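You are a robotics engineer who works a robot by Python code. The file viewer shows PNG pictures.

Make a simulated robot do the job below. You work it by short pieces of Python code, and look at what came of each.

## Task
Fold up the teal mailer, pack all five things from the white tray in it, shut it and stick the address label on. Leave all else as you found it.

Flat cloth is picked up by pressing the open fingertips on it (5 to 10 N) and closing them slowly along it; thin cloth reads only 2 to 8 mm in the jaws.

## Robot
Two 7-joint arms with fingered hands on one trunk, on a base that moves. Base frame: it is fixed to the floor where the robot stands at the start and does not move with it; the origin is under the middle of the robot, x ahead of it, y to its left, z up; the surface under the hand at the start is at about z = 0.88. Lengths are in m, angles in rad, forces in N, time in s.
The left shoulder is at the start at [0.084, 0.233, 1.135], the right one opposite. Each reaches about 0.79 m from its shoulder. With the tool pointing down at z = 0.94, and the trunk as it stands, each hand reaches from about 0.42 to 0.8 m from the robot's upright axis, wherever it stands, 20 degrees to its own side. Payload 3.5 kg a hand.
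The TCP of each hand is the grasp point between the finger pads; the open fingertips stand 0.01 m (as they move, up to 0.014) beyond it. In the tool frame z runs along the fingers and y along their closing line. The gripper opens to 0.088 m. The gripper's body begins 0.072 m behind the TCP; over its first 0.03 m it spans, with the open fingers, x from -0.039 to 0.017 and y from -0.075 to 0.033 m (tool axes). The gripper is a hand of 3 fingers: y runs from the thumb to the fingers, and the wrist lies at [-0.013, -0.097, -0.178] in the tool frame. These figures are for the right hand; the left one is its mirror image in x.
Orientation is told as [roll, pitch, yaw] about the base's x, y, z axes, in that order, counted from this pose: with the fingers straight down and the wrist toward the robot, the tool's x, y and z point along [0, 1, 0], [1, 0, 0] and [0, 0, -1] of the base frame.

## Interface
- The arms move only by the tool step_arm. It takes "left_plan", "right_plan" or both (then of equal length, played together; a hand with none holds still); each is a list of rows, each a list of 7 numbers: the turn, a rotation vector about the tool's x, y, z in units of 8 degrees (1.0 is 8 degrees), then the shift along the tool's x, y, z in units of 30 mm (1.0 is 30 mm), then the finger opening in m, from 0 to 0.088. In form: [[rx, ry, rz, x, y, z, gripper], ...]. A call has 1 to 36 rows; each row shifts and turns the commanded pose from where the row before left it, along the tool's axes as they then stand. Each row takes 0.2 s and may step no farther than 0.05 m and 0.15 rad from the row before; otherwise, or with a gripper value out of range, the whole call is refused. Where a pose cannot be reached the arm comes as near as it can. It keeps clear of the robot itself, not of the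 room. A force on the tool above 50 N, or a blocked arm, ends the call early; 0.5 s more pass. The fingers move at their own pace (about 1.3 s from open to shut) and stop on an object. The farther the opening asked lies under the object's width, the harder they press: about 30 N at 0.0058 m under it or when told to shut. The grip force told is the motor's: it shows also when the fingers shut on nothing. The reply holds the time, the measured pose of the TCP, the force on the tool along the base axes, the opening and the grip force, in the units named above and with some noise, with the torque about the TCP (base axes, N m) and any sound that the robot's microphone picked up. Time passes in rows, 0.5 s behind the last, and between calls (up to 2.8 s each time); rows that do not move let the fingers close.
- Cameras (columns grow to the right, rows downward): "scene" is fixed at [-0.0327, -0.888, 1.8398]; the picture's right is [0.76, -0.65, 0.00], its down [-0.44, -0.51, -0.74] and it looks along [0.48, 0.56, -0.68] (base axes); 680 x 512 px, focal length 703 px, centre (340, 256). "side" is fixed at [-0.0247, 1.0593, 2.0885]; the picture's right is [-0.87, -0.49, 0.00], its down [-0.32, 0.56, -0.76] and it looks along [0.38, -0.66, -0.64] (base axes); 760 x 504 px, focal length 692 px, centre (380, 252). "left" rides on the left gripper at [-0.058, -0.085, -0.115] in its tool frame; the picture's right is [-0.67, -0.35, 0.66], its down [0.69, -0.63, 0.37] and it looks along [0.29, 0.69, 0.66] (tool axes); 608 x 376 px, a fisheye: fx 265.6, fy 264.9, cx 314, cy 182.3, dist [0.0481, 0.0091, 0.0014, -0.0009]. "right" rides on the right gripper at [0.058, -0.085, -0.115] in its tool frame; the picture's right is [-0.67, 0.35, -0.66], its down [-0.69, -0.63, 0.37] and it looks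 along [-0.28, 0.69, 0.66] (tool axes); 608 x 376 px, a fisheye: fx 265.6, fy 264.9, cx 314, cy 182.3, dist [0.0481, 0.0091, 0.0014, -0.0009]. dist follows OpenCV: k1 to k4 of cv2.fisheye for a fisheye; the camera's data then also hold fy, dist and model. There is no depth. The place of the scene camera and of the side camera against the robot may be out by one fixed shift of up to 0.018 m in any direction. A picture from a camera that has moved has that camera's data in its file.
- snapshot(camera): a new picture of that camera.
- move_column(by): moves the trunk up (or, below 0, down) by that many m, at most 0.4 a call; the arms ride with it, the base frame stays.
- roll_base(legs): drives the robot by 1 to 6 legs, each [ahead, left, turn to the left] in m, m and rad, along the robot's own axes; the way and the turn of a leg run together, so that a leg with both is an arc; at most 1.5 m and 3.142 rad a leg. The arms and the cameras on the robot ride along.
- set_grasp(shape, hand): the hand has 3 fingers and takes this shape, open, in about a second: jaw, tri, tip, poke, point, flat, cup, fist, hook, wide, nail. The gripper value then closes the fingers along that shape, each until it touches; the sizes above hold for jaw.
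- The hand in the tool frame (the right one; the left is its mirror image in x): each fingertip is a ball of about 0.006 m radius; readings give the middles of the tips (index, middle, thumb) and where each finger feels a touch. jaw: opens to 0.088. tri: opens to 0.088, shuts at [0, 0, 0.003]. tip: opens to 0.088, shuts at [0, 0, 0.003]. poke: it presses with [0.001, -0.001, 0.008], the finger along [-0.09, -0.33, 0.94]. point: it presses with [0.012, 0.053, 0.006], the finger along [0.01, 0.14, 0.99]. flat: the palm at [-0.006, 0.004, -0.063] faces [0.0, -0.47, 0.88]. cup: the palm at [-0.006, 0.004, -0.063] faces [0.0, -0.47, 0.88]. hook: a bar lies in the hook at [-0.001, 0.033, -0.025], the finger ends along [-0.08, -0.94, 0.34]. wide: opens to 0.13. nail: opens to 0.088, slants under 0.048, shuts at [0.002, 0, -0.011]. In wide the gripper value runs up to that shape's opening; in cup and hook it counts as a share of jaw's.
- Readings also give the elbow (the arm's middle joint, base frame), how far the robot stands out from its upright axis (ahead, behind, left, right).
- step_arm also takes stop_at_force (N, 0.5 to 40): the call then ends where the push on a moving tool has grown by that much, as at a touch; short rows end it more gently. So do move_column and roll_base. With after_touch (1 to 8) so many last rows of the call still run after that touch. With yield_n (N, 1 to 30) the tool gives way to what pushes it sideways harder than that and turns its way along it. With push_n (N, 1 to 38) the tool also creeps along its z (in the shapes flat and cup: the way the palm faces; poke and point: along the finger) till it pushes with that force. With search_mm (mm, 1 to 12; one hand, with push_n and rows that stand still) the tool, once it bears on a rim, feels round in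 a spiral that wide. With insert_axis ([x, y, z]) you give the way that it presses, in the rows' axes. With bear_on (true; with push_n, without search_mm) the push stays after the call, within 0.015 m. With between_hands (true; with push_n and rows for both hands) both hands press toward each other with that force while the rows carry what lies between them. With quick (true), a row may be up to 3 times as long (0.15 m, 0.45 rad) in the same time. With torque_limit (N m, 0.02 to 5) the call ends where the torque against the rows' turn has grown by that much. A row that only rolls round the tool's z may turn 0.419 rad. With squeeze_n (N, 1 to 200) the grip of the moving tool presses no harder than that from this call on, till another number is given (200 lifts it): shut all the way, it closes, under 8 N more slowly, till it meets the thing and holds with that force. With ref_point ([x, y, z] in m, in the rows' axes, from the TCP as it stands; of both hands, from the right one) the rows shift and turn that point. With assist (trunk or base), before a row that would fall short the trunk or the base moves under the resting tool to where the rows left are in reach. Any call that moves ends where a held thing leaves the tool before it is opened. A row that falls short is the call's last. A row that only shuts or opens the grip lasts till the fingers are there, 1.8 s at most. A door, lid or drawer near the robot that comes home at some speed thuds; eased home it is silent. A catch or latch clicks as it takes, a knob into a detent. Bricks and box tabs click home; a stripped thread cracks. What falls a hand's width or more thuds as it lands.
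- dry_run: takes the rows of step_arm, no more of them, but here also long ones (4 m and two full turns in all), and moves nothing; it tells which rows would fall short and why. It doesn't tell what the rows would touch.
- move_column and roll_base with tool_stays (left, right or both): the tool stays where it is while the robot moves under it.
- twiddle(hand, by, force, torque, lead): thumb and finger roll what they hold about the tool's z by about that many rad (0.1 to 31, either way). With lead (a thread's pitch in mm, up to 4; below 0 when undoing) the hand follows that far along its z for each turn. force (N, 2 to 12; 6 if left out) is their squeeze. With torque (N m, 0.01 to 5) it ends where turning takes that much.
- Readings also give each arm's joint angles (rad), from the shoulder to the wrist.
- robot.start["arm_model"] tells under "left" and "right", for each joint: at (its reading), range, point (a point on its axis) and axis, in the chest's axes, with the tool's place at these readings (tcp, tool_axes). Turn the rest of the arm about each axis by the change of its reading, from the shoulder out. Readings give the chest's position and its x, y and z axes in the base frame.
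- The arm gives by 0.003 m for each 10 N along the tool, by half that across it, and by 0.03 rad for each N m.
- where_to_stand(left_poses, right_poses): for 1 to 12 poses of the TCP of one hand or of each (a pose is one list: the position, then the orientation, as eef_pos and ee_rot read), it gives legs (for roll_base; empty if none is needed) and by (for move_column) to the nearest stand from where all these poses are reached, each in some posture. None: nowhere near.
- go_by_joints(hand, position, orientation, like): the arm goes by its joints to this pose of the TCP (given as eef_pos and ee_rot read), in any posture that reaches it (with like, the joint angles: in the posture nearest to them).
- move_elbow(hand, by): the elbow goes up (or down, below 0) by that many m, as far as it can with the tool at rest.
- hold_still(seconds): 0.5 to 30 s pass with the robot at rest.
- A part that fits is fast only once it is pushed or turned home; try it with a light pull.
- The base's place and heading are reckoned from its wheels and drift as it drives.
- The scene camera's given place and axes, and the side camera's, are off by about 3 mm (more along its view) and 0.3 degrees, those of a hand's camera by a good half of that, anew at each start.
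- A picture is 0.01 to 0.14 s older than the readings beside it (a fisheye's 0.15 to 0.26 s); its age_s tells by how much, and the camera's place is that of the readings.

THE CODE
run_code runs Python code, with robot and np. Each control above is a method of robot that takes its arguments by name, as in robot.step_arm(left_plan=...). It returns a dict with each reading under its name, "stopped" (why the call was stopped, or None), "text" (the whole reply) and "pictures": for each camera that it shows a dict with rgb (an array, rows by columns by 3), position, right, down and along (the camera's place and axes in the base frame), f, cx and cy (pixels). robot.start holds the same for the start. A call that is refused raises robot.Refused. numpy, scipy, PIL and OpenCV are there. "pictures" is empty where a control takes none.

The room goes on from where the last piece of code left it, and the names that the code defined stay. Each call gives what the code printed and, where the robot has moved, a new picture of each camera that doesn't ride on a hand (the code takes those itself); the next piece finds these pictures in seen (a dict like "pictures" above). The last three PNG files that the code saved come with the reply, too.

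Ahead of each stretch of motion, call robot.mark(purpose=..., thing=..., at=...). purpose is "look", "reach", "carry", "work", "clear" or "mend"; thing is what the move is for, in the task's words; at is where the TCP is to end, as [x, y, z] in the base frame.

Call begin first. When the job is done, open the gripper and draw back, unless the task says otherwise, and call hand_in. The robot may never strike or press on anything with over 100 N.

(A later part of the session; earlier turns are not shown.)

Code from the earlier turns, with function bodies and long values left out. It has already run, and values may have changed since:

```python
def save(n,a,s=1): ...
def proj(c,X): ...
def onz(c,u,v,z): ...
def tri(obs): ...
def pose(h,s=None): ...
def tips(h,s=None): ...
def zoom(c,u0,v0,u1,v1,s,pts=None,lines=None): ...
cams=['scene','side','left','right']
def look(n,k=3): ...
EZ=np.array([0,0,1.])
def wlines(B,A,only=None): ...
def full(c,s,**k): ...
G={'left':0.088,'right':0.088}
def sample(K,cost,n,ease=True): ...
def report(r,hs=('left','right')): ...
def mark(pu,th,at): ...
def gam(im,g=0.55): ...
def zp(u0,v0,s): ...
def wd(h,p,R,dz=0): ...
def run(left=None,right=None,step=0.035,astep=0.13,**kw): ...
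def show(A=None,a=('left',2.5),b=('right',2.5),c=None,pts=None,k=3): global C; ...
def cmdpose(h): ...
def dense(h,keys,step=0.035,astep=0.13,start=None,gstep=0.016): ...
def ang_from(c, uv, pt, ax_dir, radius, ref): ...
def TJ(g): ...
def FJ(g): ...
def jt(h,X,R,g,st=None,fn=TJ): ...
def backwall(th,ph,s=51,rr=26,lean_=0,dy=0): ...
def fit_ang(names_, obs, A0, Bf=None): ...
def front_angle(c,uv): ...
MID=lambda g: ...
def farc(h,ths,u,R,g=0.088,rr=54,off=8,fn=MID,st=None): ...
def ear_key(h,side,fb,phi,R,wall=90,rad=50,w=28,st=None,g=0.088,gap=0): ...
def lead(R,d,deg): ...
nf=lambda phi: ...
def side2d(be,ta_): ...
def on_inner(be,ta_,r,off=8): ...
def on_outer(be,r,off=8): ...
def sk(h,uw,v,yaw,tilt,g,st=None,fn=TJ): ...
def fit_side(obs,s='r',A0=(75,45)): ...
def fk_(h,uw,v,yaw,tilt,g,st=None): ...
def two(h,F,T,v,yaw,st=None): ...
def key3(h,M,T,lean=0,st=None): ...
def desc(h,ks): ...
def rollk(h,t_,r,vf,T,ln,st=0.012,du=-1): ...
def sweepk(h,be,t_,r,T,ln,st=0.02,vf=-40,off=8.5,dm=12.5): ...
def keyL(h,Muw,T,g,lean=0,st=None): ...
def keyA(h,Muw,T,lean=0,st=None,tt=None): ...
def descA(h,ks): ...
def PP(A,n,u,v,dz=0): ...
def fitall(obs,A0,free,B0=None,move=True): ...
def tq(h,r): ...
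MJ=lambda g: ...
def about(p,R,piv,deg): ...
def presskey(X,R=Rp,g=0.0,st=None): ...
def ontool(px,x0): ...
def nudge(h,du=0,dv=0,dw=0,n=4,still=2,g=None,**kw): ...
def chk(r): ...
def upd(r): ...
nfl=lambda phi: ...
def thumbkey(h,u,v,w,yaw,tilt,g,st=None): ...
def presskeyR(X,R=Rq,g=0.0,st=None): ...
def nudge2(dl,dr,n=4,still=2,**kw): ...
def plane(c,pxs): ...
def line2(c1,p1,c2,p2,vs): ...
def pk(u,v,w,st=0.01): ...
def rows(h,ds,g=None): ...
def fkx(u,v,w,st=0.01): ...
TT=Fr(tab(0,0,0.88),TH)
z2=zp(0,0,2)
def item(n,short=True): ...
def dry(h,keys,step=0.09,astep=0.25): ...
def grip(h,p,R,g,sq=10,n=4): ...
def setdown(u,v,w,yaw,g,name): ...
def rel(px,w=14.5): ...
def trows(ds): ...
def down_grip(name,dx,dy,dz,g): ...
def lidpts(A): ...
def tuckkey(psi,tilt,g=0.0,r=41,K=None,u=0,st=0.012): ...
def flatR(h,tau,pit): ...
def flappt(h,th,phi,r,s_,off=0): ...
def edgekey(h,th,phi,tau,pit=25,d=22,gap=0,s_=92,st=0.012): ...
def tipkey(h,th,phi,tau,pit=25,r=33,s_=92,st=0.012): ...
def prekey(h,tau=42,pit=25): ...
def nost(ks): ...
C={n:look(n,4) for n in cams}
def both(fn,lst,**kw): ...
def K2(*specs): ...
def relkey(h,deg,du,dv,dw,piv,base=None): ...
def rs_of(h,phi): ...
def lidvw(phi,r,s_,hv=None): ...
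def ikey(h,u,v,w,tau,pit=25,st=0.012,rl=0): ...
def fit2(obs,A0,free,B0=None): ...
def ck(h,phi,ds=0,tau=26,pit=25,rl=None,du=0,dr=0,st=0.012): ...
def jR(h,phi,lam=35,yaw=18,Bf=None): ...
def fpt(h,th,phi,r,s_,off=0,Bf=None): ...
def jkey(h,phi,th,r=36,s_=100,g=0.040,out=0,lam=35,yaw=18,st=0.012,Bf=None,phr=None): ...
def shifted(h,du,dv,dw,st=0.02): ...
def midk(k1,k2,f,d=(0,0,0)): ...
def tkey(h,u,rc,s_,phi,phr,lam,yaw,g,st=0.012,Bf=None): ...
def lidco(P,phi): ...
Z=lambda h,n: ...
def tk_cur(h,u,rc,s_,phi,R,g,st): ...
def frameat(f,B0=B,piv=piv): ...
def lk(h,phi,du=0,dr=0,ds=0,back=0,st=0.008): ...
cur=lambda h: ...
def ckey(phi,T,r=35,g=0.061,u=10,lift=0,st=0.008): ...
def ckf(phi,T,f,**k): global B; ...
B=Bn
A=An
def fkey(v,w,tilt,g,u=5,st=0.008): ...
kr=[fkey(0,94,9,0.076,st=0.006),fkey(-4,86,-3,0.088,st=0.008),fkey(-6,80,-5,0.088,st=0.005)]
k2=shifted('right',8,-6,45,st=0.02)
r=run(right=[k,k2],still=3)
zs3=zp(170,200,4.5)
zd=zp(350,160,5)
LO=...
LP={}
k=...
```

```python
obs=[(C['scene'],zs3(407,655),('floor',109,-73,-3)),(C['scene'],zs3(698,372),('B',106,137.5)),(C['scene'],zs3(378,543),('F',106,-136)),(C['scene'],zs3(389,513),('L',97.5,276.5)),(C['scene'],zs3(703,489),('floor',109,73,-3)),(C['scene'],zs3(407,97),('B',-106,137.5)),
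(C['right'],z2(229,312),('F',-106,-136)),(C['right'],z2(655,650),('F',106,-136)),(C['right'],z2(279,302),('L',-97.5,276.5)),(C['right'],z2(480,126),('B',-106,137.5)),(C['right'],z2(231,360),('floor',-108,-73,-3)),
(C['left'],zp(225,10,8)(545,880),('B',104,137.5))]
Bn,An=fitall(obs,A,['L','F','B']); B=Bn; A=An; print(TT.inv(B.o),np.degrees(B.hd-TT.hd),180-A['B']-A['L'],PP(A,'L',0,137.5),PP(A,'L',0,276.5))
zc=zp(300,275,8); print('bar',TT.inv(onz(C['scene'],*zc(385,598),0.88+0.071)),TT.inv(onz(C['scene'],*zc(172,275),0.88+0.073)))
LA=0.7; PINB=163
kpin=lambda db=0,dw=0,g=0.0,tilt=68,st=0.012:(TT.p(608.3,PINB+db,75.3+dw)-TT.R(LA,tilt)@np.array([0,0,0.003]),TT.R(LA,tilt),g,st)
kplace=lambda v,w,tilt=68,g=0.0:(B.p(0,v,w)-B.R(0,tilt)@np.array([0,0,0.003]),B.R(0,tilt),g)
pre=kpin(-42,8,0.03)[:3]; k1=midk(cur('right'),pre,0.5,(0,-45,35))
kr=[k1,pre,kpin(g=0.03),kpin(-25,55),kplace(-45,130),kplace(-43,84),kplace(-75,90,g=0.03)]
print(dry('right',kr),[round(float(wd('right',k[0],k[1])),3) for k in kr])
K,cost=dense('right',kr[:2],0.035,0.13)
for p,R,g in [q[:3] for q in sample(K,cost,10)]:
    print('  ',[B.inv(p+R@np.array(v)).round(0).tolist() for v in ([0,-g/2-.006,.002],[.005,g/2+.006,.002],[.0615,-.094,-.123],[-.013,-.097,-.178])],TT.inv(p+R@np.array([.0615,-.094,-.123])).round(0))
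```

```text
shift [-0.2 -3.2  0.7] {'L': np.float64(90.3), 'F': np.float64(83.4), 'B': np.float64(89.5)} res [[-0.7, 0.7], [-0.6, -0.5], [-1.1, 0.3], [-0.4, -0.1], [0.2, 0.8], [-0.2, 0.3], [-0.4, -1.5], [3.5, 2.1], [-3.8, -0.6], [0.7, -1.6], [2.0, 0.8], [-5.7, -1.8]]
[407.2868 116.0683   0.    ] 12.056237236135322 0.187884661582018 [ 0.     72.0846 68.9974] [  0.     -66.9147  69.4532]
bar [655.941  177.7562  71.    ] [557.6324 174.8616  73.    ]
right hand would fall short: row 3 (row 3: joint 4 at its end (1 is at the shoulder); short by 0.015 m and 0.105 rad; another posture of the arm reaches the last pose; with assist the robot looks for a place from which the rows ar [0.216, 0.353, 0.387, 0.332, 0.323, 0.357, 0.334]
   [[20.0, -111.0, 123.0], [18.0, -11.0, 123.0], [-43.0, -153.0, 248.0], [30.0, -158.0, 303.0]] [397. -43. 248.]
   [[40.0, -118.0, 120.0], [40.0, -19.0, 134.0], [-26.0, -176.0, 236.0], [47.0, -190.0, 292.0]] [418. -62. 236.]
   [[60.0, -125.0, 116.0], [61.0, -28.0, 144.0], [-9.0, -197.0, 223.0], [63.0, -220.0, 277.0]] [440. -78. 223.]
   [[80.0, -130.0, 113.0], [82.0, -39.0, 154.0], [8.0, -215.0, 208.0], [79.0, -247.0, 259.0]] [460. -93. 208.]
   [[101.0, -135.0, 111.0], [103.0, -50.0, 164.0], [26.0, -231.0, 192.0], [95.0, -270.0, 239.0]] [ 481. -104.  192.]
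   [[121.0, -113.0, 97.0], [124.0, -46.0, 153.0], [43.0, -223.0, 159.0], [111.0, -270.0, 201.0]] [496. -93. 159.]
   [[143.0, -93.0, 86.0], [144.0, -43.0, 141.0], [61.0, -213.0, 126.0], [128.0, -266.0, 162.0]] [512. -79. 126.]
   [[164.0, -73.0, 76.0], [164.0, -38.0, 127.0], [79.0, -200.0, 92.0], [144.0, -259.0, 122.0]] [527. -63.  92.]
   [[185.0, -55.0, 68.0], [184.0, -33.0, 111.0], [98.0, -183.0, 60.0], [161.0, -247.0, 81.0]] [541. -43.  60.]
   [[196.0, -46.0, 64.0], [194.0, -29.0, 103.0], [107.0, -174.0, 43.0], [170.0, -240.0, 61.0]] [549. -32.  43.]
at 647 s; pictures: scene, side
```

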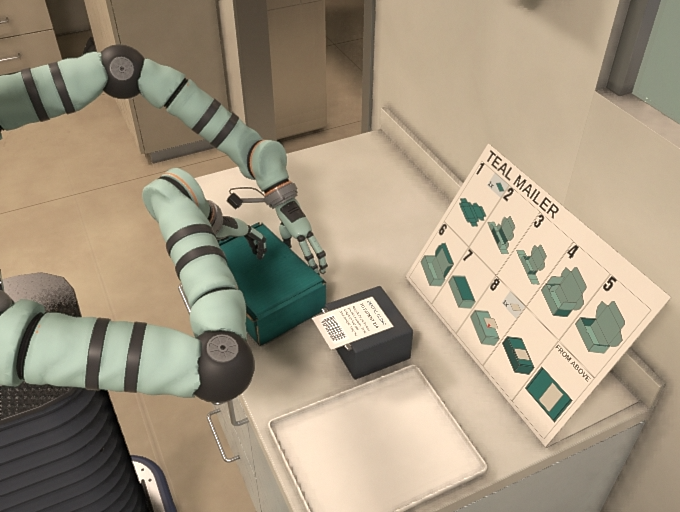

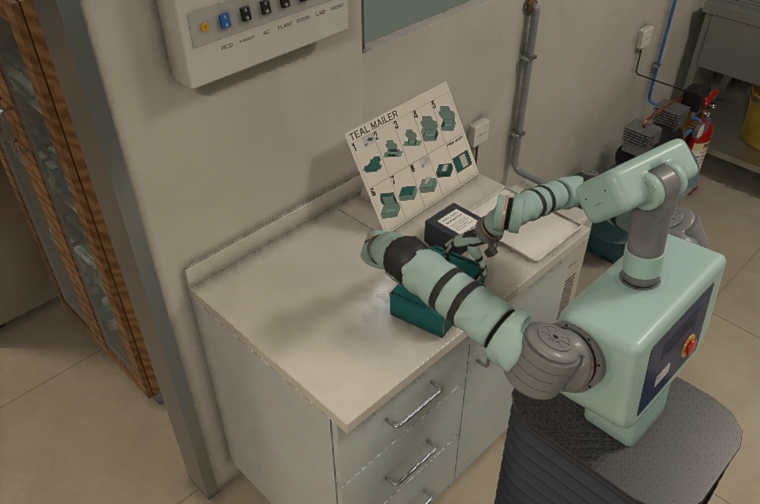

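```python
k1=midk(cur('right'),pre,0.5,(22,2,16))
kr=[k1,pre,kpin(g=0.03),kpin(-25,55),kplace(-45,130),kplace(-43,84),kplace(-75,90,g=0.03)]
print(dry('right',kr),[round(float(wd('right',k[0],k[1])),3) for k in kr])
K,cost=dense('right',kr[:2],0.035,0.13)
for p,R,g in [q[:3] for q in sample(K,cost,10)]:
    print('  ',[B.inv(p+R@np.array(v)).round(0).tolist() for v in ([0,-g/2-.006,.002],[.005,g/2+.006,.002])],TT.inv(p+R@np.array([.0615,-.094,-.123])).round(0),wd('right',p,R).round(3))
RP=B.R(-90,0,0)
kl=[(B.p(0,92,75),pose('left')[1],0.088),(B.p(0,88,125),RP,0.05),(B.p(0,70,135),RP,0.03)]
print(dry('left',kl+[(B.p(0,48,78),RP,0.03),(B.p(0,-45,78),RP,0.03)]))
```

```text
every row is in reach [0.265, 0.353, 0.387, 0.332, 0.323, 0.357, 0.334]
   [[23.0, -106.0, 121.0], [21.0, -6.0, 121.0]] [398. -37. 246.] 0.325
   [[47.0, -103.0, 113.0], [47.0, -3.0, 127.0]] [422. -45. 230.] 0.301
   [[72.0, -99.0, 106.0], [73.0, -2.0, 133.0]] [446. -50. 212.] 0.282
   [[97.0, -94.0, 99.0], [99.0, -2.0, 139.0]] [469. -53. 193.] 0.27
   [[123.0, -88.0, 92.0], [125.0, -3.0, 145.0]] [492. -54. 173.] 0.265
   [[139.0, -77.0, 83.0], [141.0, -10.0, 138.0]] [505. -54. 144.] 0.272
   [[155.0, -67.0, 75.0], [156.0, -17.0, 130.0]] [518. -51. 115.] 0.287
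   [[171.0, -57.0, 70.0], [171.0, -23.0, 121.0]] [530. -46.  86.] 0.309
   [[188.0, -49.0, 66.0], [186.0, -27.0, 109.0]] [543. -37.  57.] 0.337
   [[196.0, -46.0, 64.0], [194.0, -29.0, 103.0]] [549. -32.  43.] 0.353
every row is in reach
at 649 s; pictures: scene, side
```

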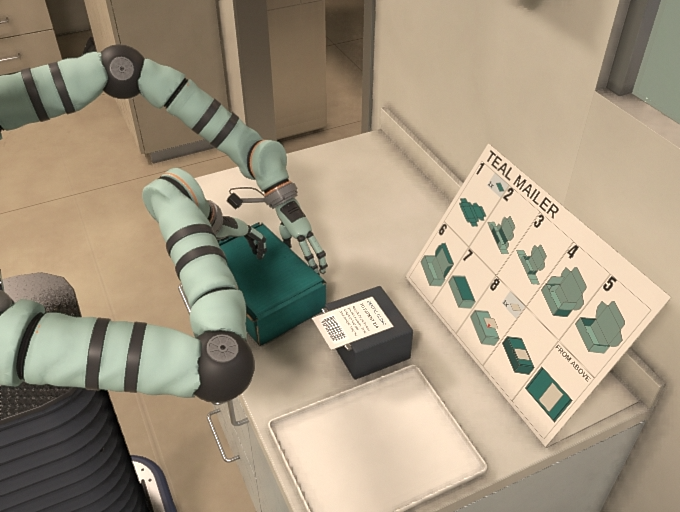

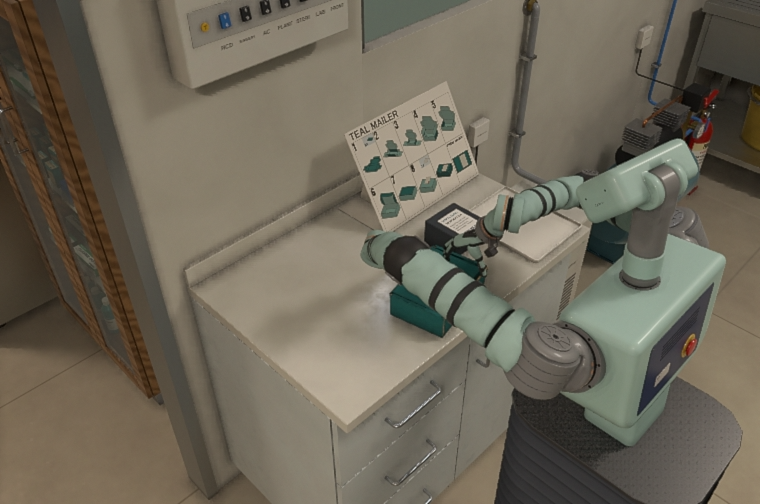

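```python
kl=[(B.p(0,92,72),pose('left')[1],0.088),(B.p(0,92,122),RP,0.03)]
mark('reach','address label',pre[0])
r=run(kl,[k1,pre],still=1)
C={n:look(n,3) for n in cams}; LL=[[LP['fl'],LP['fr'],LP['br'],LP['bl'],LP['fl']]]
save('a.png',gam(full(C['right'],2,lines=LL),0.7)); save('b.png',gam(full(C['left'],2,lines=LL+wlines(B,A,only=['L','F'])),0.7)); save('c.png',gam(zoom(C['scene'],250,260,425,420,6,lines=LL,pts=tips('right')),0.7))
```

```text
left tcp [  0.2  87.8 122.6] yaw -90.1 tilt 0.3 roll -0.1 F [-0.   0.1 -0.8] g 0.0292 0.0 tips [[20.8, 82.7, 118.2], [21.4, 97.2, 118.1], [-21.6, 86.8, 120.5]]
right tcp [198.8 -41.2  82.6] yaw -10.8 tilt 68.1 roll -0.5 F [-0.4 -0.8  0.2] g 0.0315 0.0 tips [[195.8, -30.1, 100.7], [209.9, -32.8, 101.3], [197.4, -47.4, 61.5]]
  | left joints allow a turn about the tool's z of: [0.524, -0.698]
  | right joints allow a turn about the tool's z of: [2.094, -5.411]
at 653 s; pictures: scene, side, a.png, b.png, c.png
```

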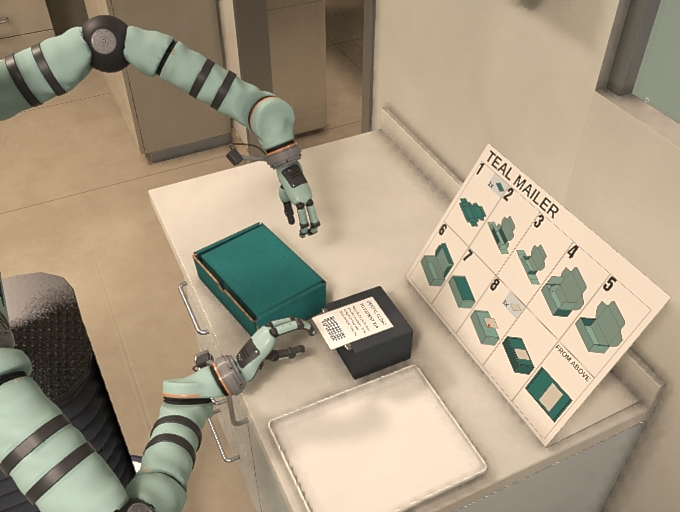

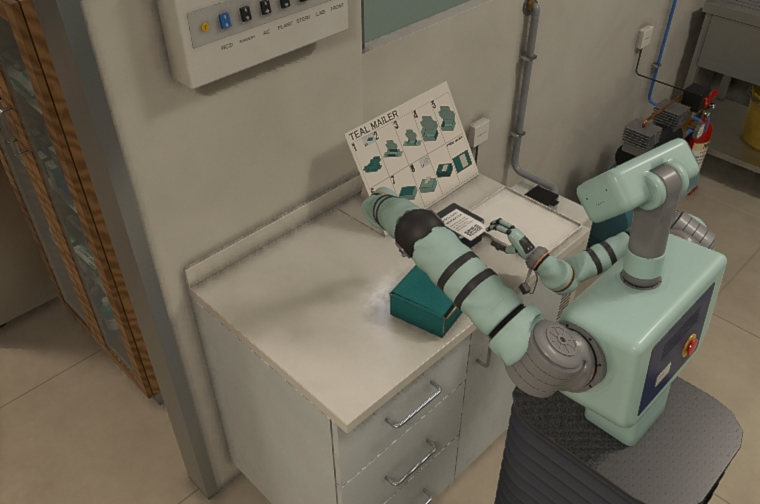

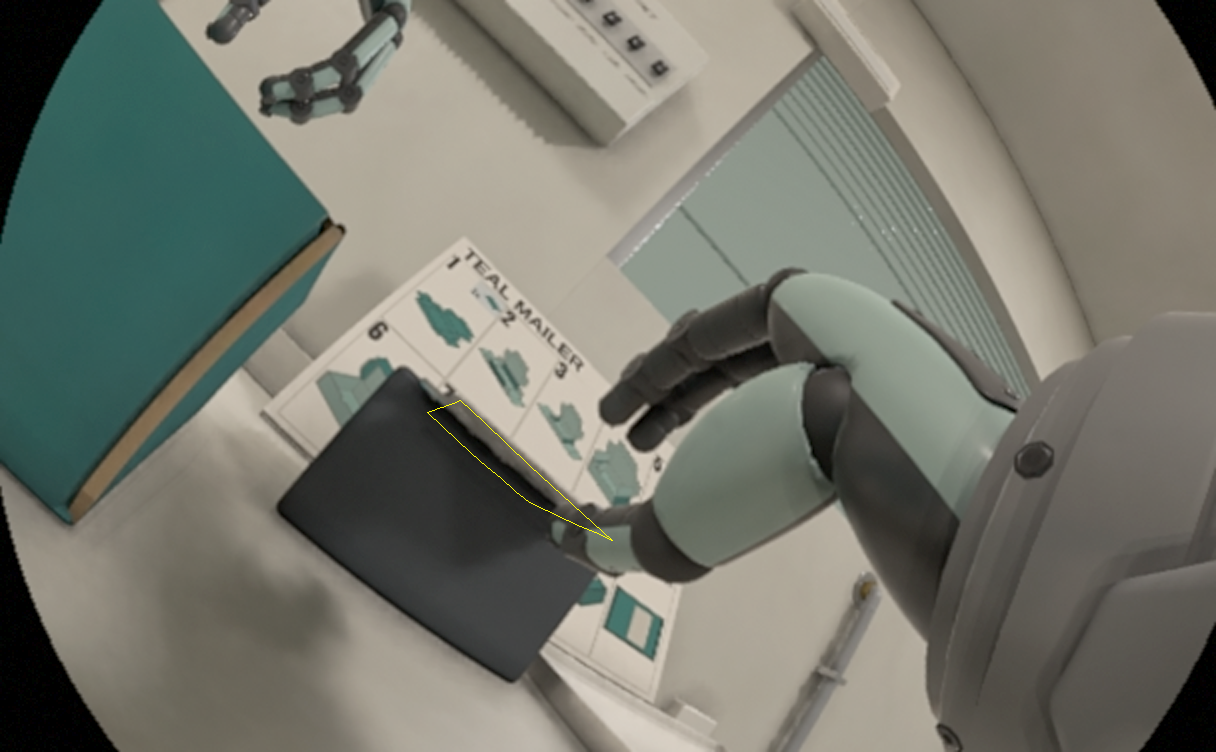

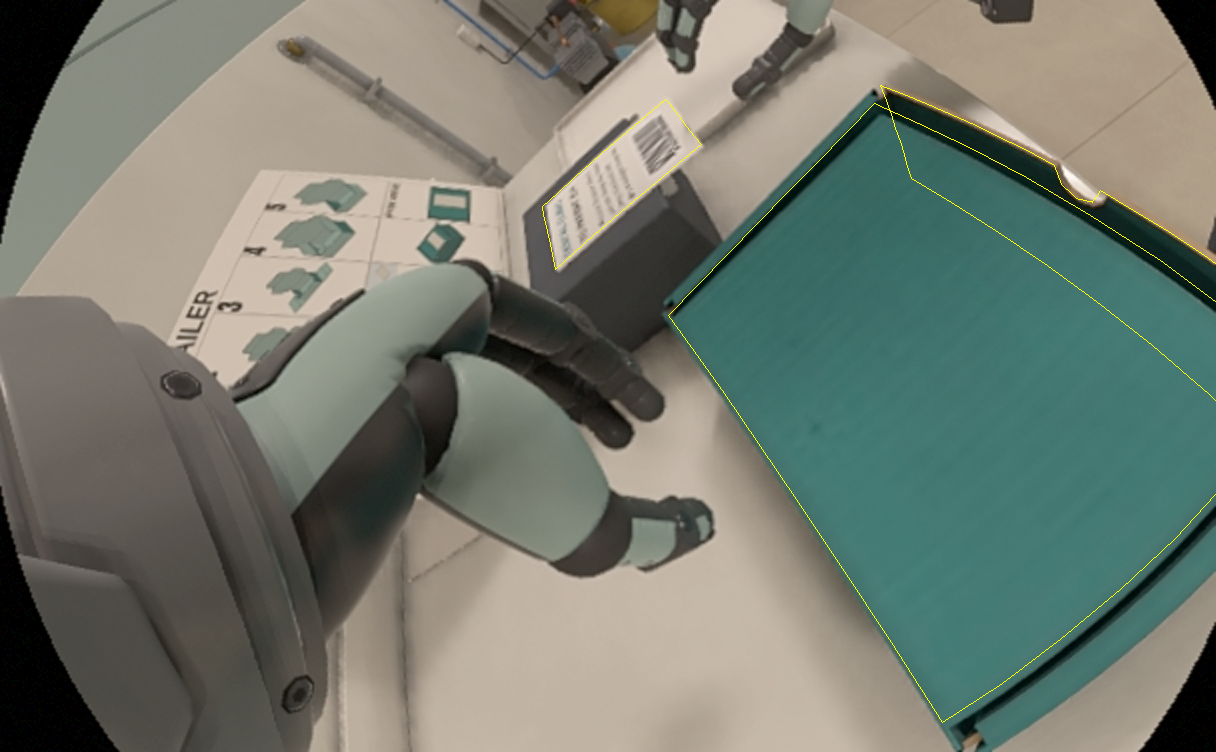

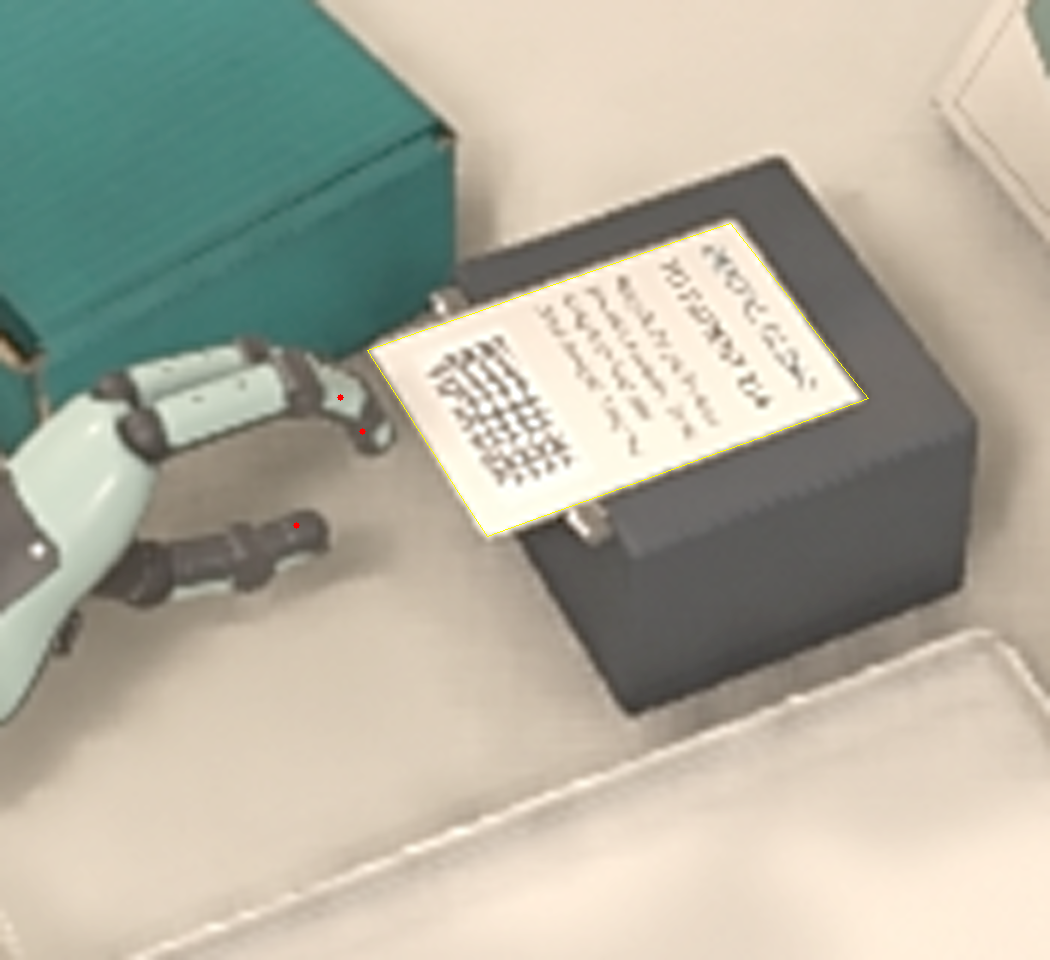

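```python
save('a.png',gam(zoom(C['right'],190,170,320,280,8),0.8)); save('b.png',gam(zoom(C['right'],190,170,320,280,8,lines=LL+[[TT.p(571,151,w),TT.p(646,152,w)] for w in (80,)]),0.8))
```

```text
at 653 s; pictures: a.png, b.png
```

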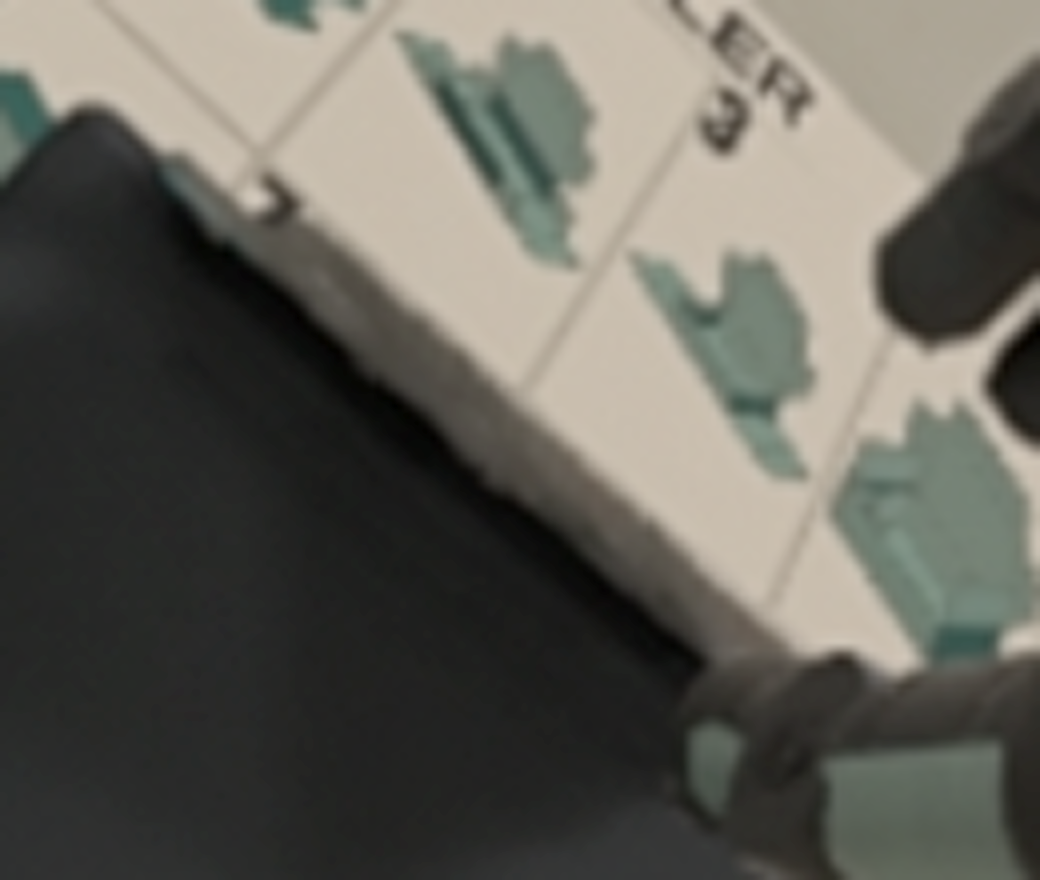

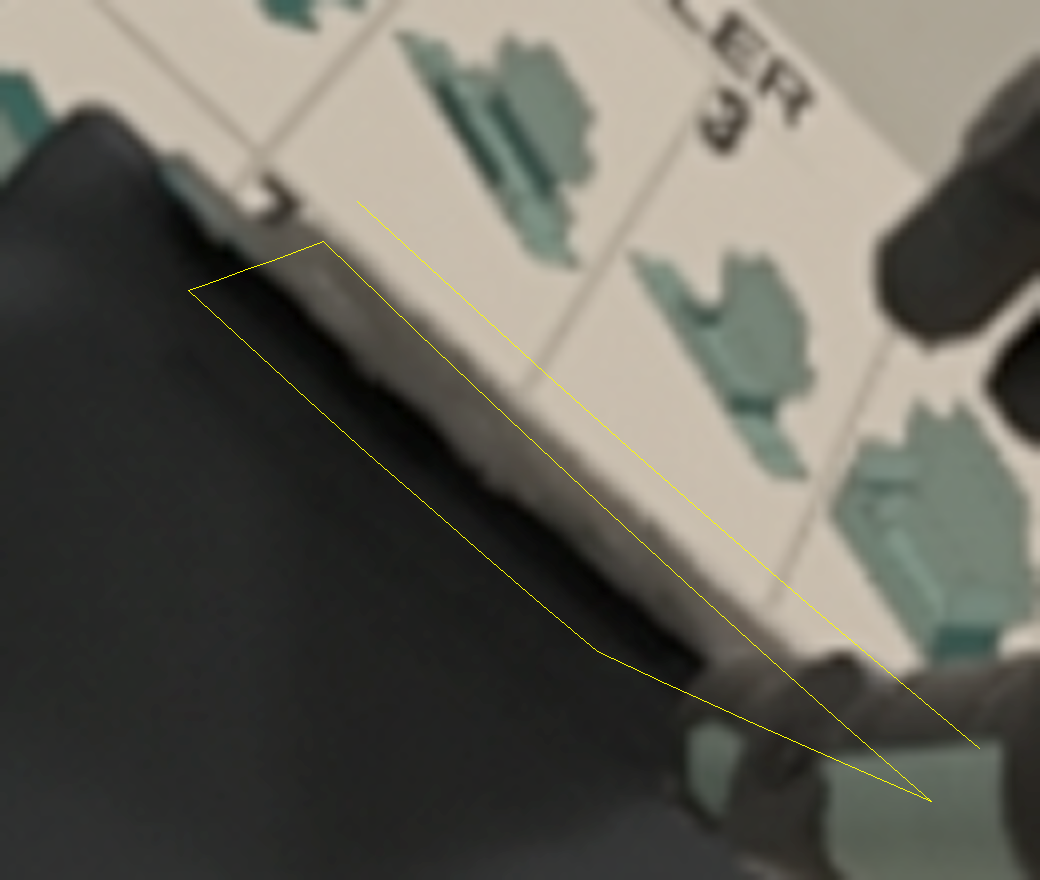

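```python
kk=[kpin(-14,2.5,0.022,st=0.016),kpin(0,1.5,0.014,st=0.008)]
mark('reach','address label',kk[-1][0])
r=run(right=kk,still=1)
r=upd(robot.step_arm(right_plan=[[0,0,0,0,0,0,0.0]]+[[0,0,0,0,0,0,0.0]]*2,squeeze_n=8)); G['right']=0.0; report(r,['right']); print(tq('right',r))
C={n:look(n,3) for n in cams}
save('a.png',gam(zoom(C['right'],200,130,400,300,5),0.7)); save('b.png',gam(zoom(C['left'],250,0,430,150,6),0.7)); save('c.png',gam(zoom(C['scene'],250,260,425,420,6,lines=LL),0.7))
```

```text
right tcp [205.    2.7  79.9] yaw -10.8 tilt 68.1 roll -0.5 F [ 0.3 -0.2  0.1] g 0.0122 0.0 tips [[202.0, 11.6, 90.3], [215.9, 8.4, 91.3], [204.5, 0.0, 64.7]]
  | right joints allow a turn about the tool's z of: [2.094, -2.443]
right tcp [205.    2.9  80.1] yaw -10.9 tilt 68.1 roll -0.4 F [-0.7  0.6  1.2] g 0.0002 7.8 tips [[200.6, 8.4, 80.8], [214.7, 5.3, 82.8], [205.1, 2.9, 73.9]]
  | left_mean force: [-0.08, 0.18, 0.27]
  | right_mean force: [0.05, -0.1, 0.26]
  | right_touch: [[0.0048, 0.0004, 0.0046], [-0.0102, -0.0001, 0.0045], [-0.0001, -0.0008, 0.0011]]
  | right joints allow a turn about the tool's z of: [2.094, -2.443]
(array([0.1, 0.1, 0.3]), array([0.03, 0.  , 0.01]))
at 656 s; pictures: scene, side, a.png, b.png, c.png
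```

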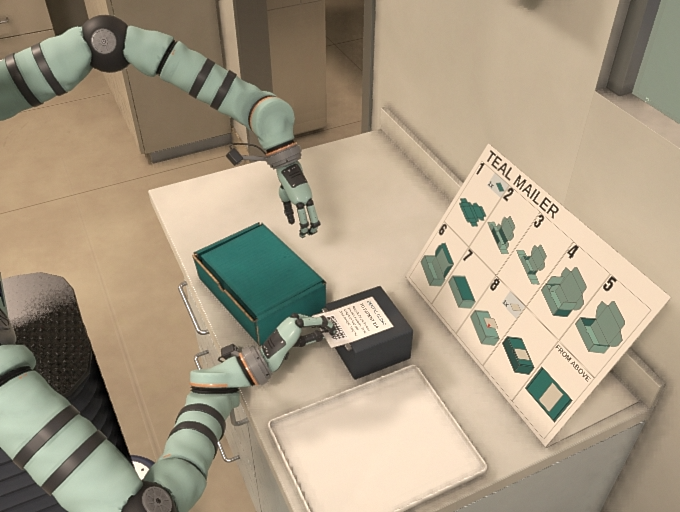

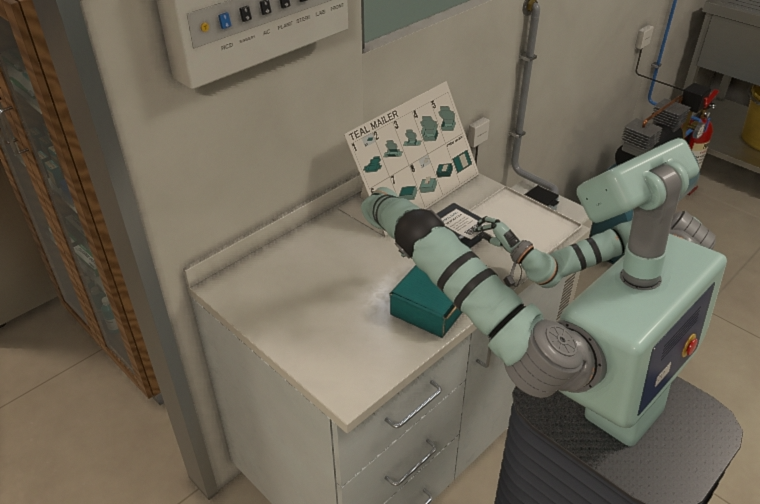

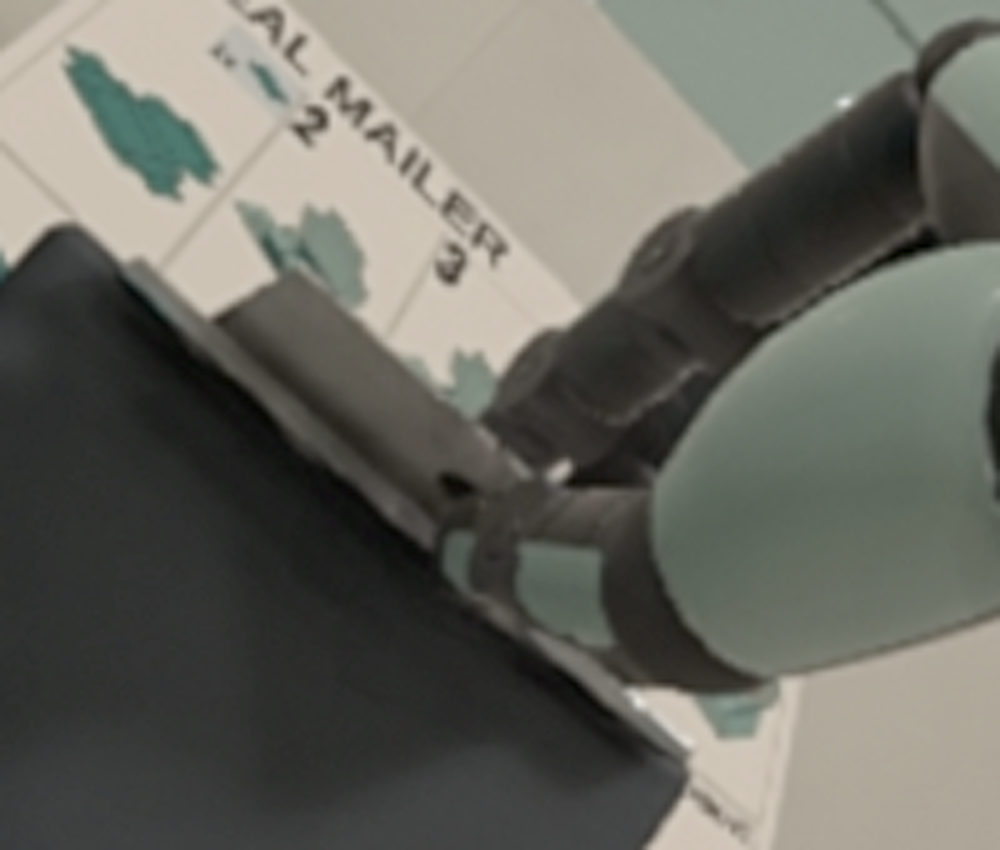

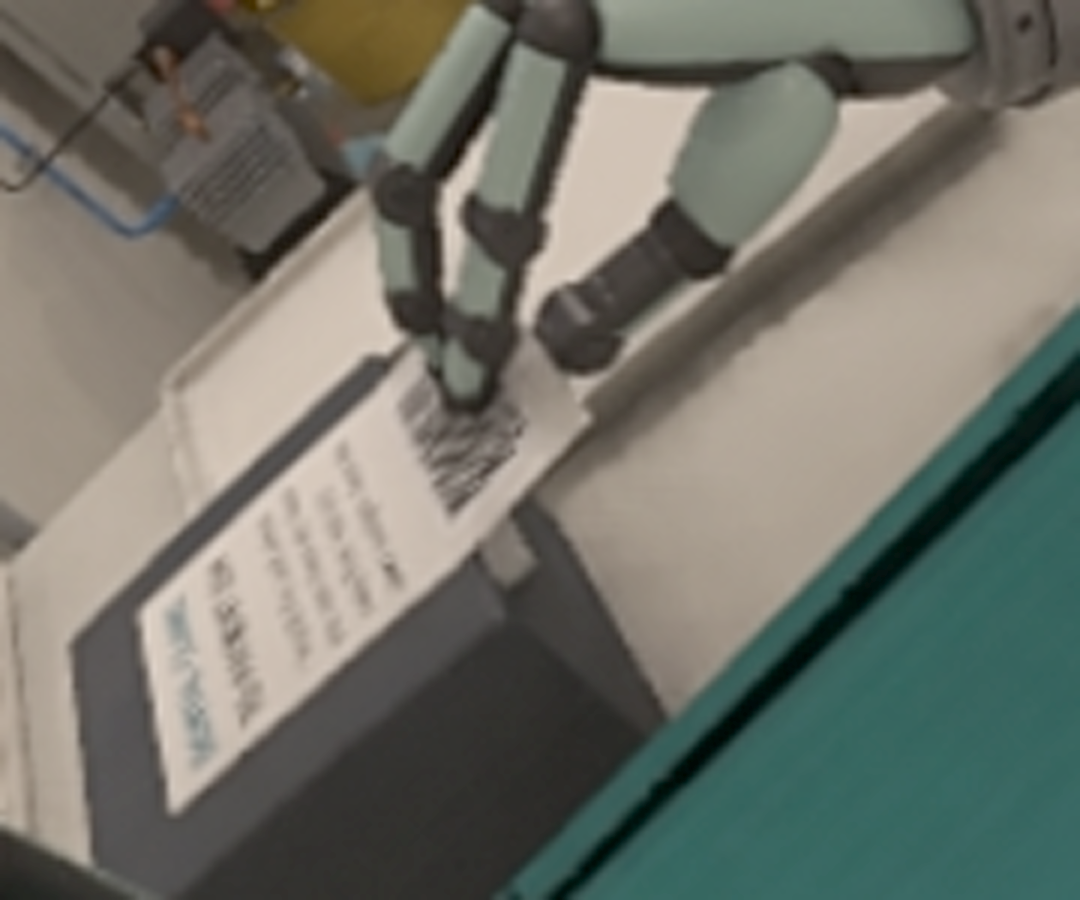

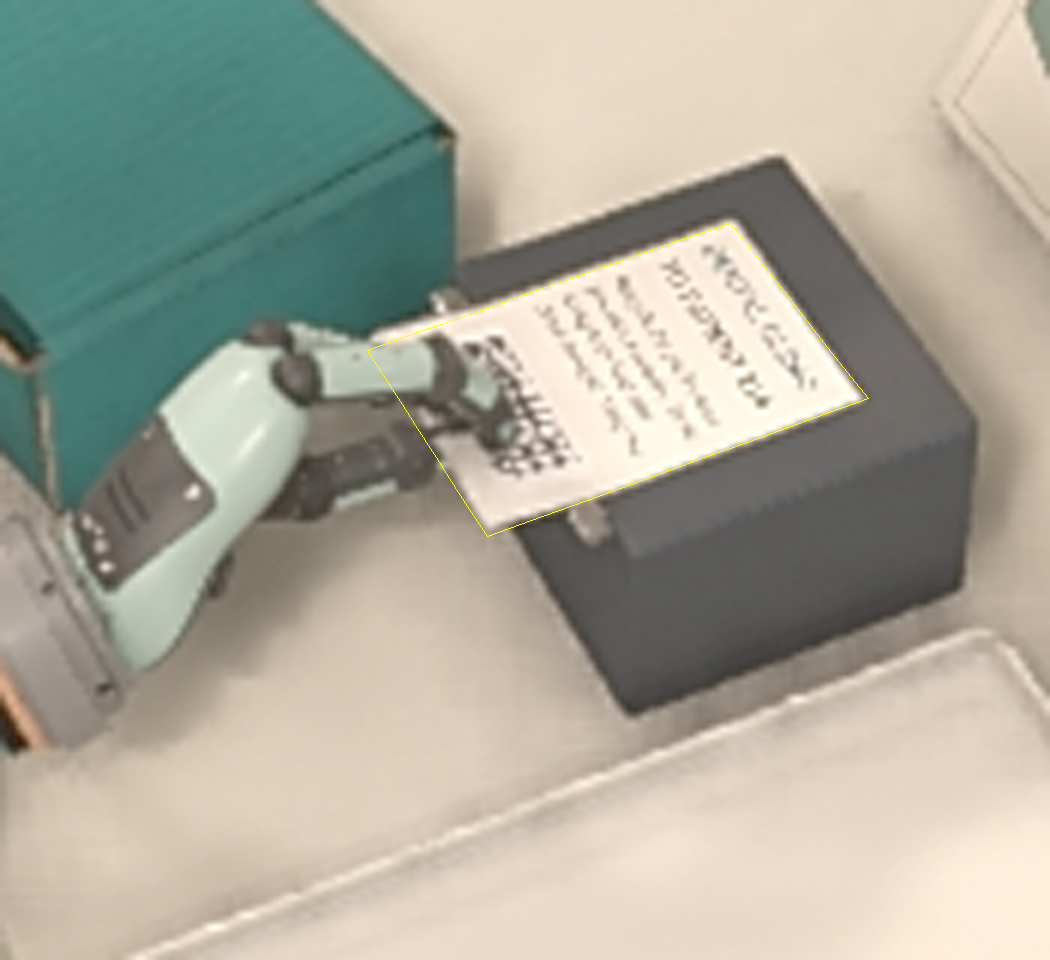

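```python
def trow(h,ds,g=None):
    R=pose(h)[1]; g=G[h] if g is None else g
    return [[0,0,0,*(R.T@(TT.u*a+TT.v*b+EZ*c)/30),g] for a,b,c in ds]
mark('carry','address label',pose('right')[0]+EZ*0.02)
r=upd(robot.step_arm(right_plan=trow('right',[(0,0.5,2)]+[(0,0.5,3.5)]*5)+Z('right',2),stop_at_force=5)); report(r,['right']); print(tq('right',r))
C={n:look(n,3) for n in cams}
save('a.png',gam(zoom(C['right'],160,130,400,330,4.5),0.7)); save('b.png',gam(zoom(C['left'],250,0,430,150,6),0.7)); save('c.png',gam(zoom(C['scene'],250,260,425,420,6,lines=LL),0.7))
```

```text
right tcp [205.2   5.4  98.4] yaw -11.7 tilt 67.8 roll 0.2 F [-0.9 -0.3 -1. ] g 0.0002 8.0 tips [[200.9, 10.8, 99.1], [215.1, 8.1, 102.5], [204.4, 5.2, 94.2]]
  | left_mean force: [0.26, -0.26, -0.08]
  | right_mean force: [-0.39, -0.37, 0.27]
  | right_touch: [[0.0052, 0.0001, 0.0028], [-0.0104, 0.0001, 0.0032], [0.0004, -0.0014, 0.0026]]
  | right joints allow a turn about the tool's z of: [2.094, -2.443]
(array([ 0.4, -0.4,  0.3]), array([ 0.01, -0.01,  0.02]))
at 658 s; pictures: scene, side, a.png, b.png, c.png
```

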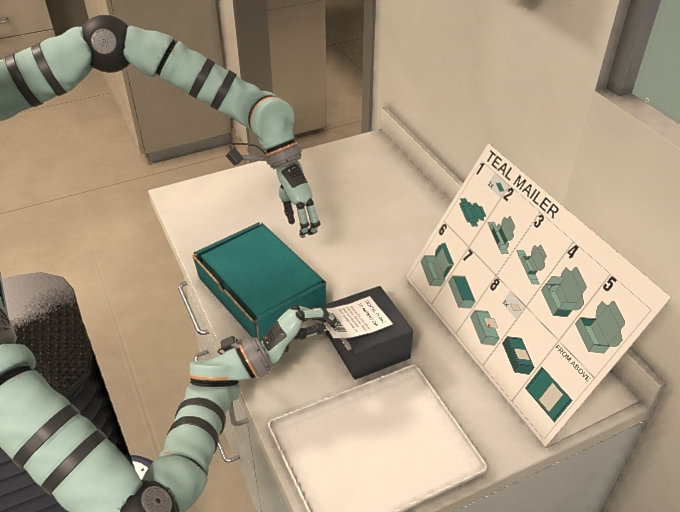

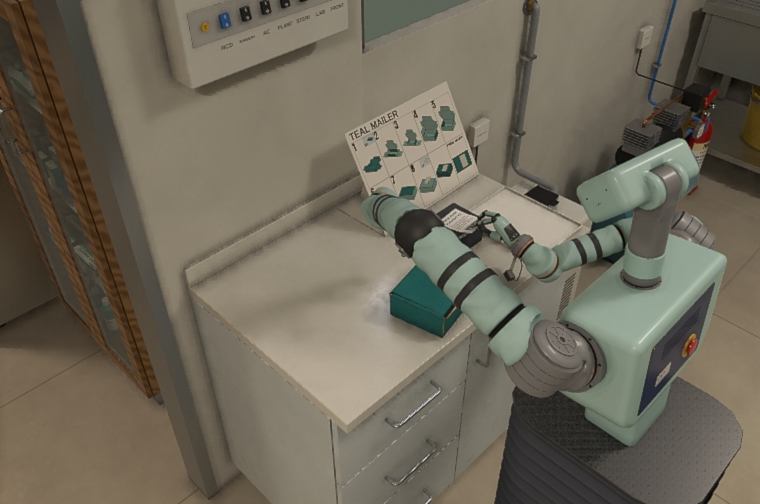

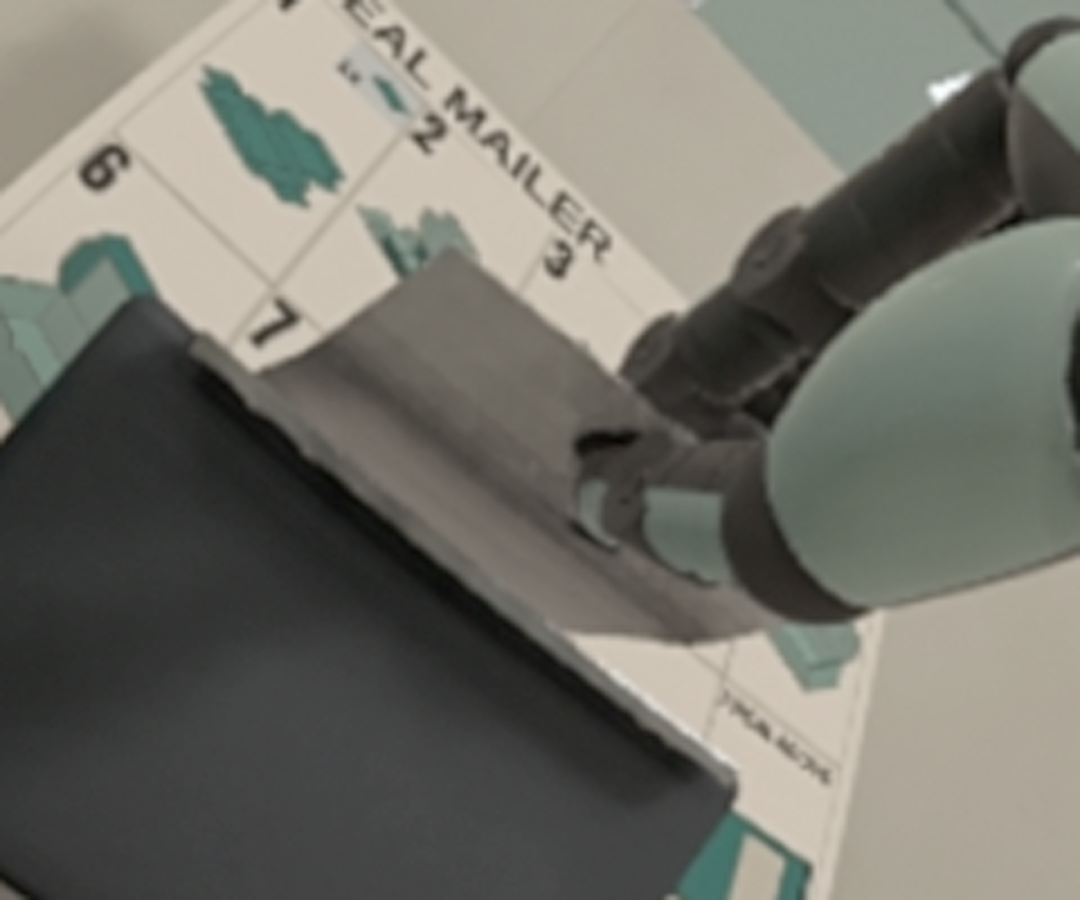

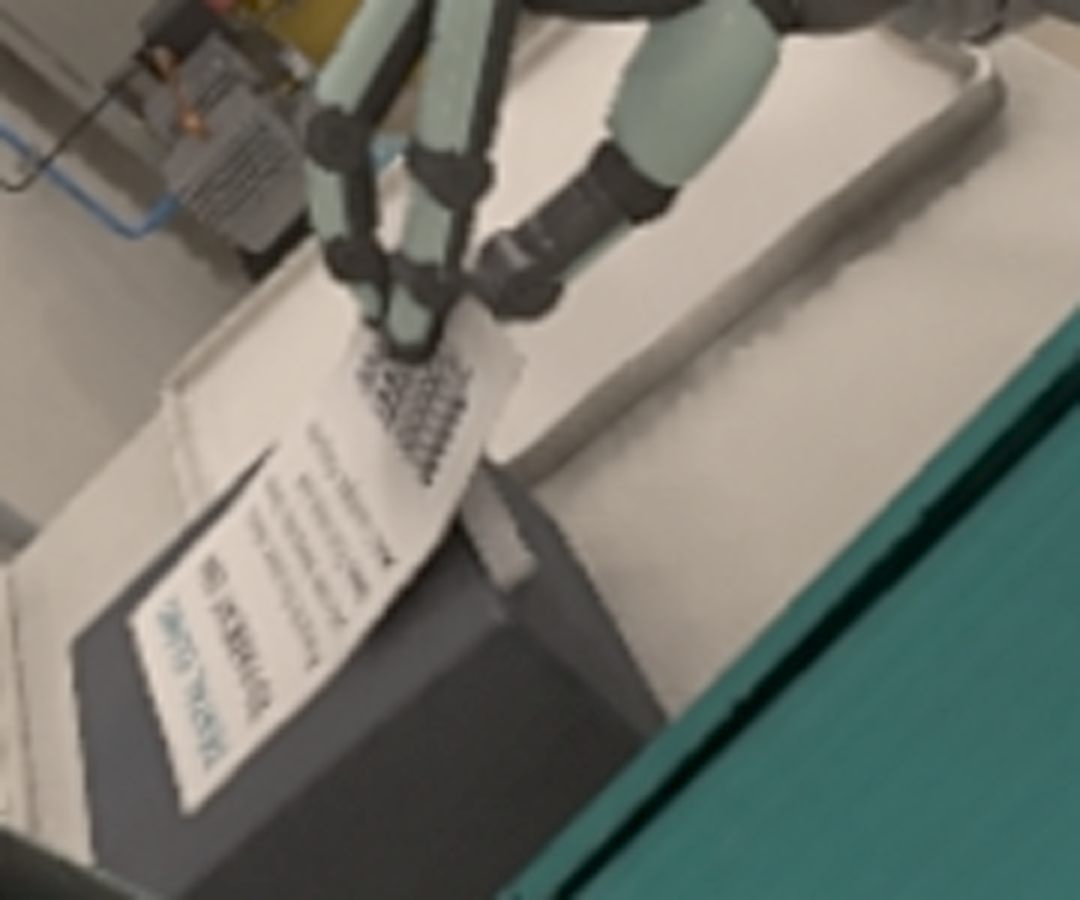

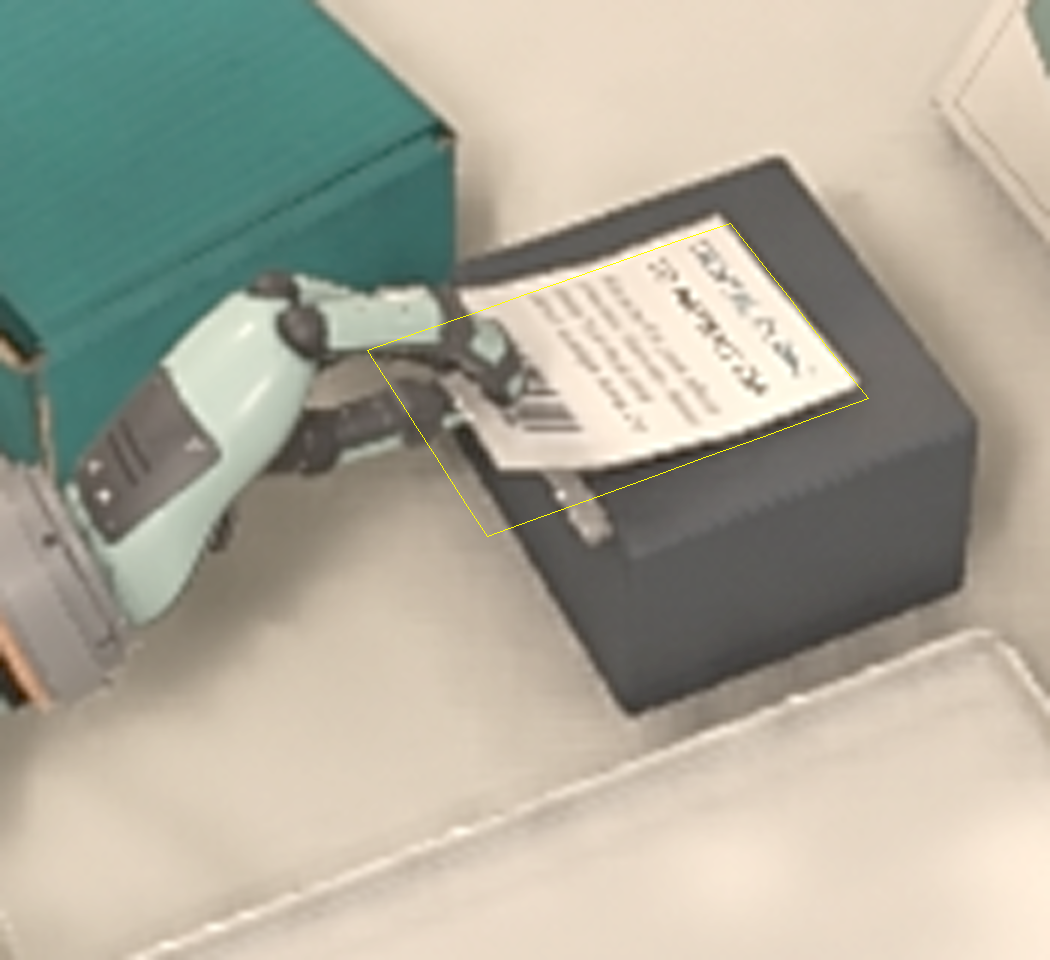

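```python
p,R=pose('right'); k=(p+EZ*0.072-TT.v*0.012-TT.u*0.008,R,0.0,0.014)
mark('carry','address label',k[0])
r=run(right=[k],still=2)
C={n:look(n,3) for n in cams}
save('a.png',gam(full(C['right'],2),0.7)); save('b.png',gam(zoom(C['left'],200,0,430,180,5),0.7)); save('c.png',gam(zoom(C['scene'],250,230,425,390,6,lines=LL),0.7))
```

```text
right tcp [195.5  -4.3 170.7] yaw -11.7 tilt 67.8 roll 0.2 F [ 0.3  0.4 -0.2] g 0.0002 8.1 tips [[191.2, 1.2, 171.4], [205.5, -1.5, 174.1], [194.7, -4.5, 166.5]]
  | left_mean force: [-0.04, -0.23, -0.17]
  | right_mean force: [-0.33, 0.19, -0.14]
  | right_touch: [[0.0036, -0.0007, 0.0042], [-0.01, 0.0001, 0.0022], [0.0004, -0.001, 0.003]]
  | right joints allow a turn about the tool's z of: [1.92, -2.269]
at 660 s; pictures: scene, side, a.png, b.png, c.png
```

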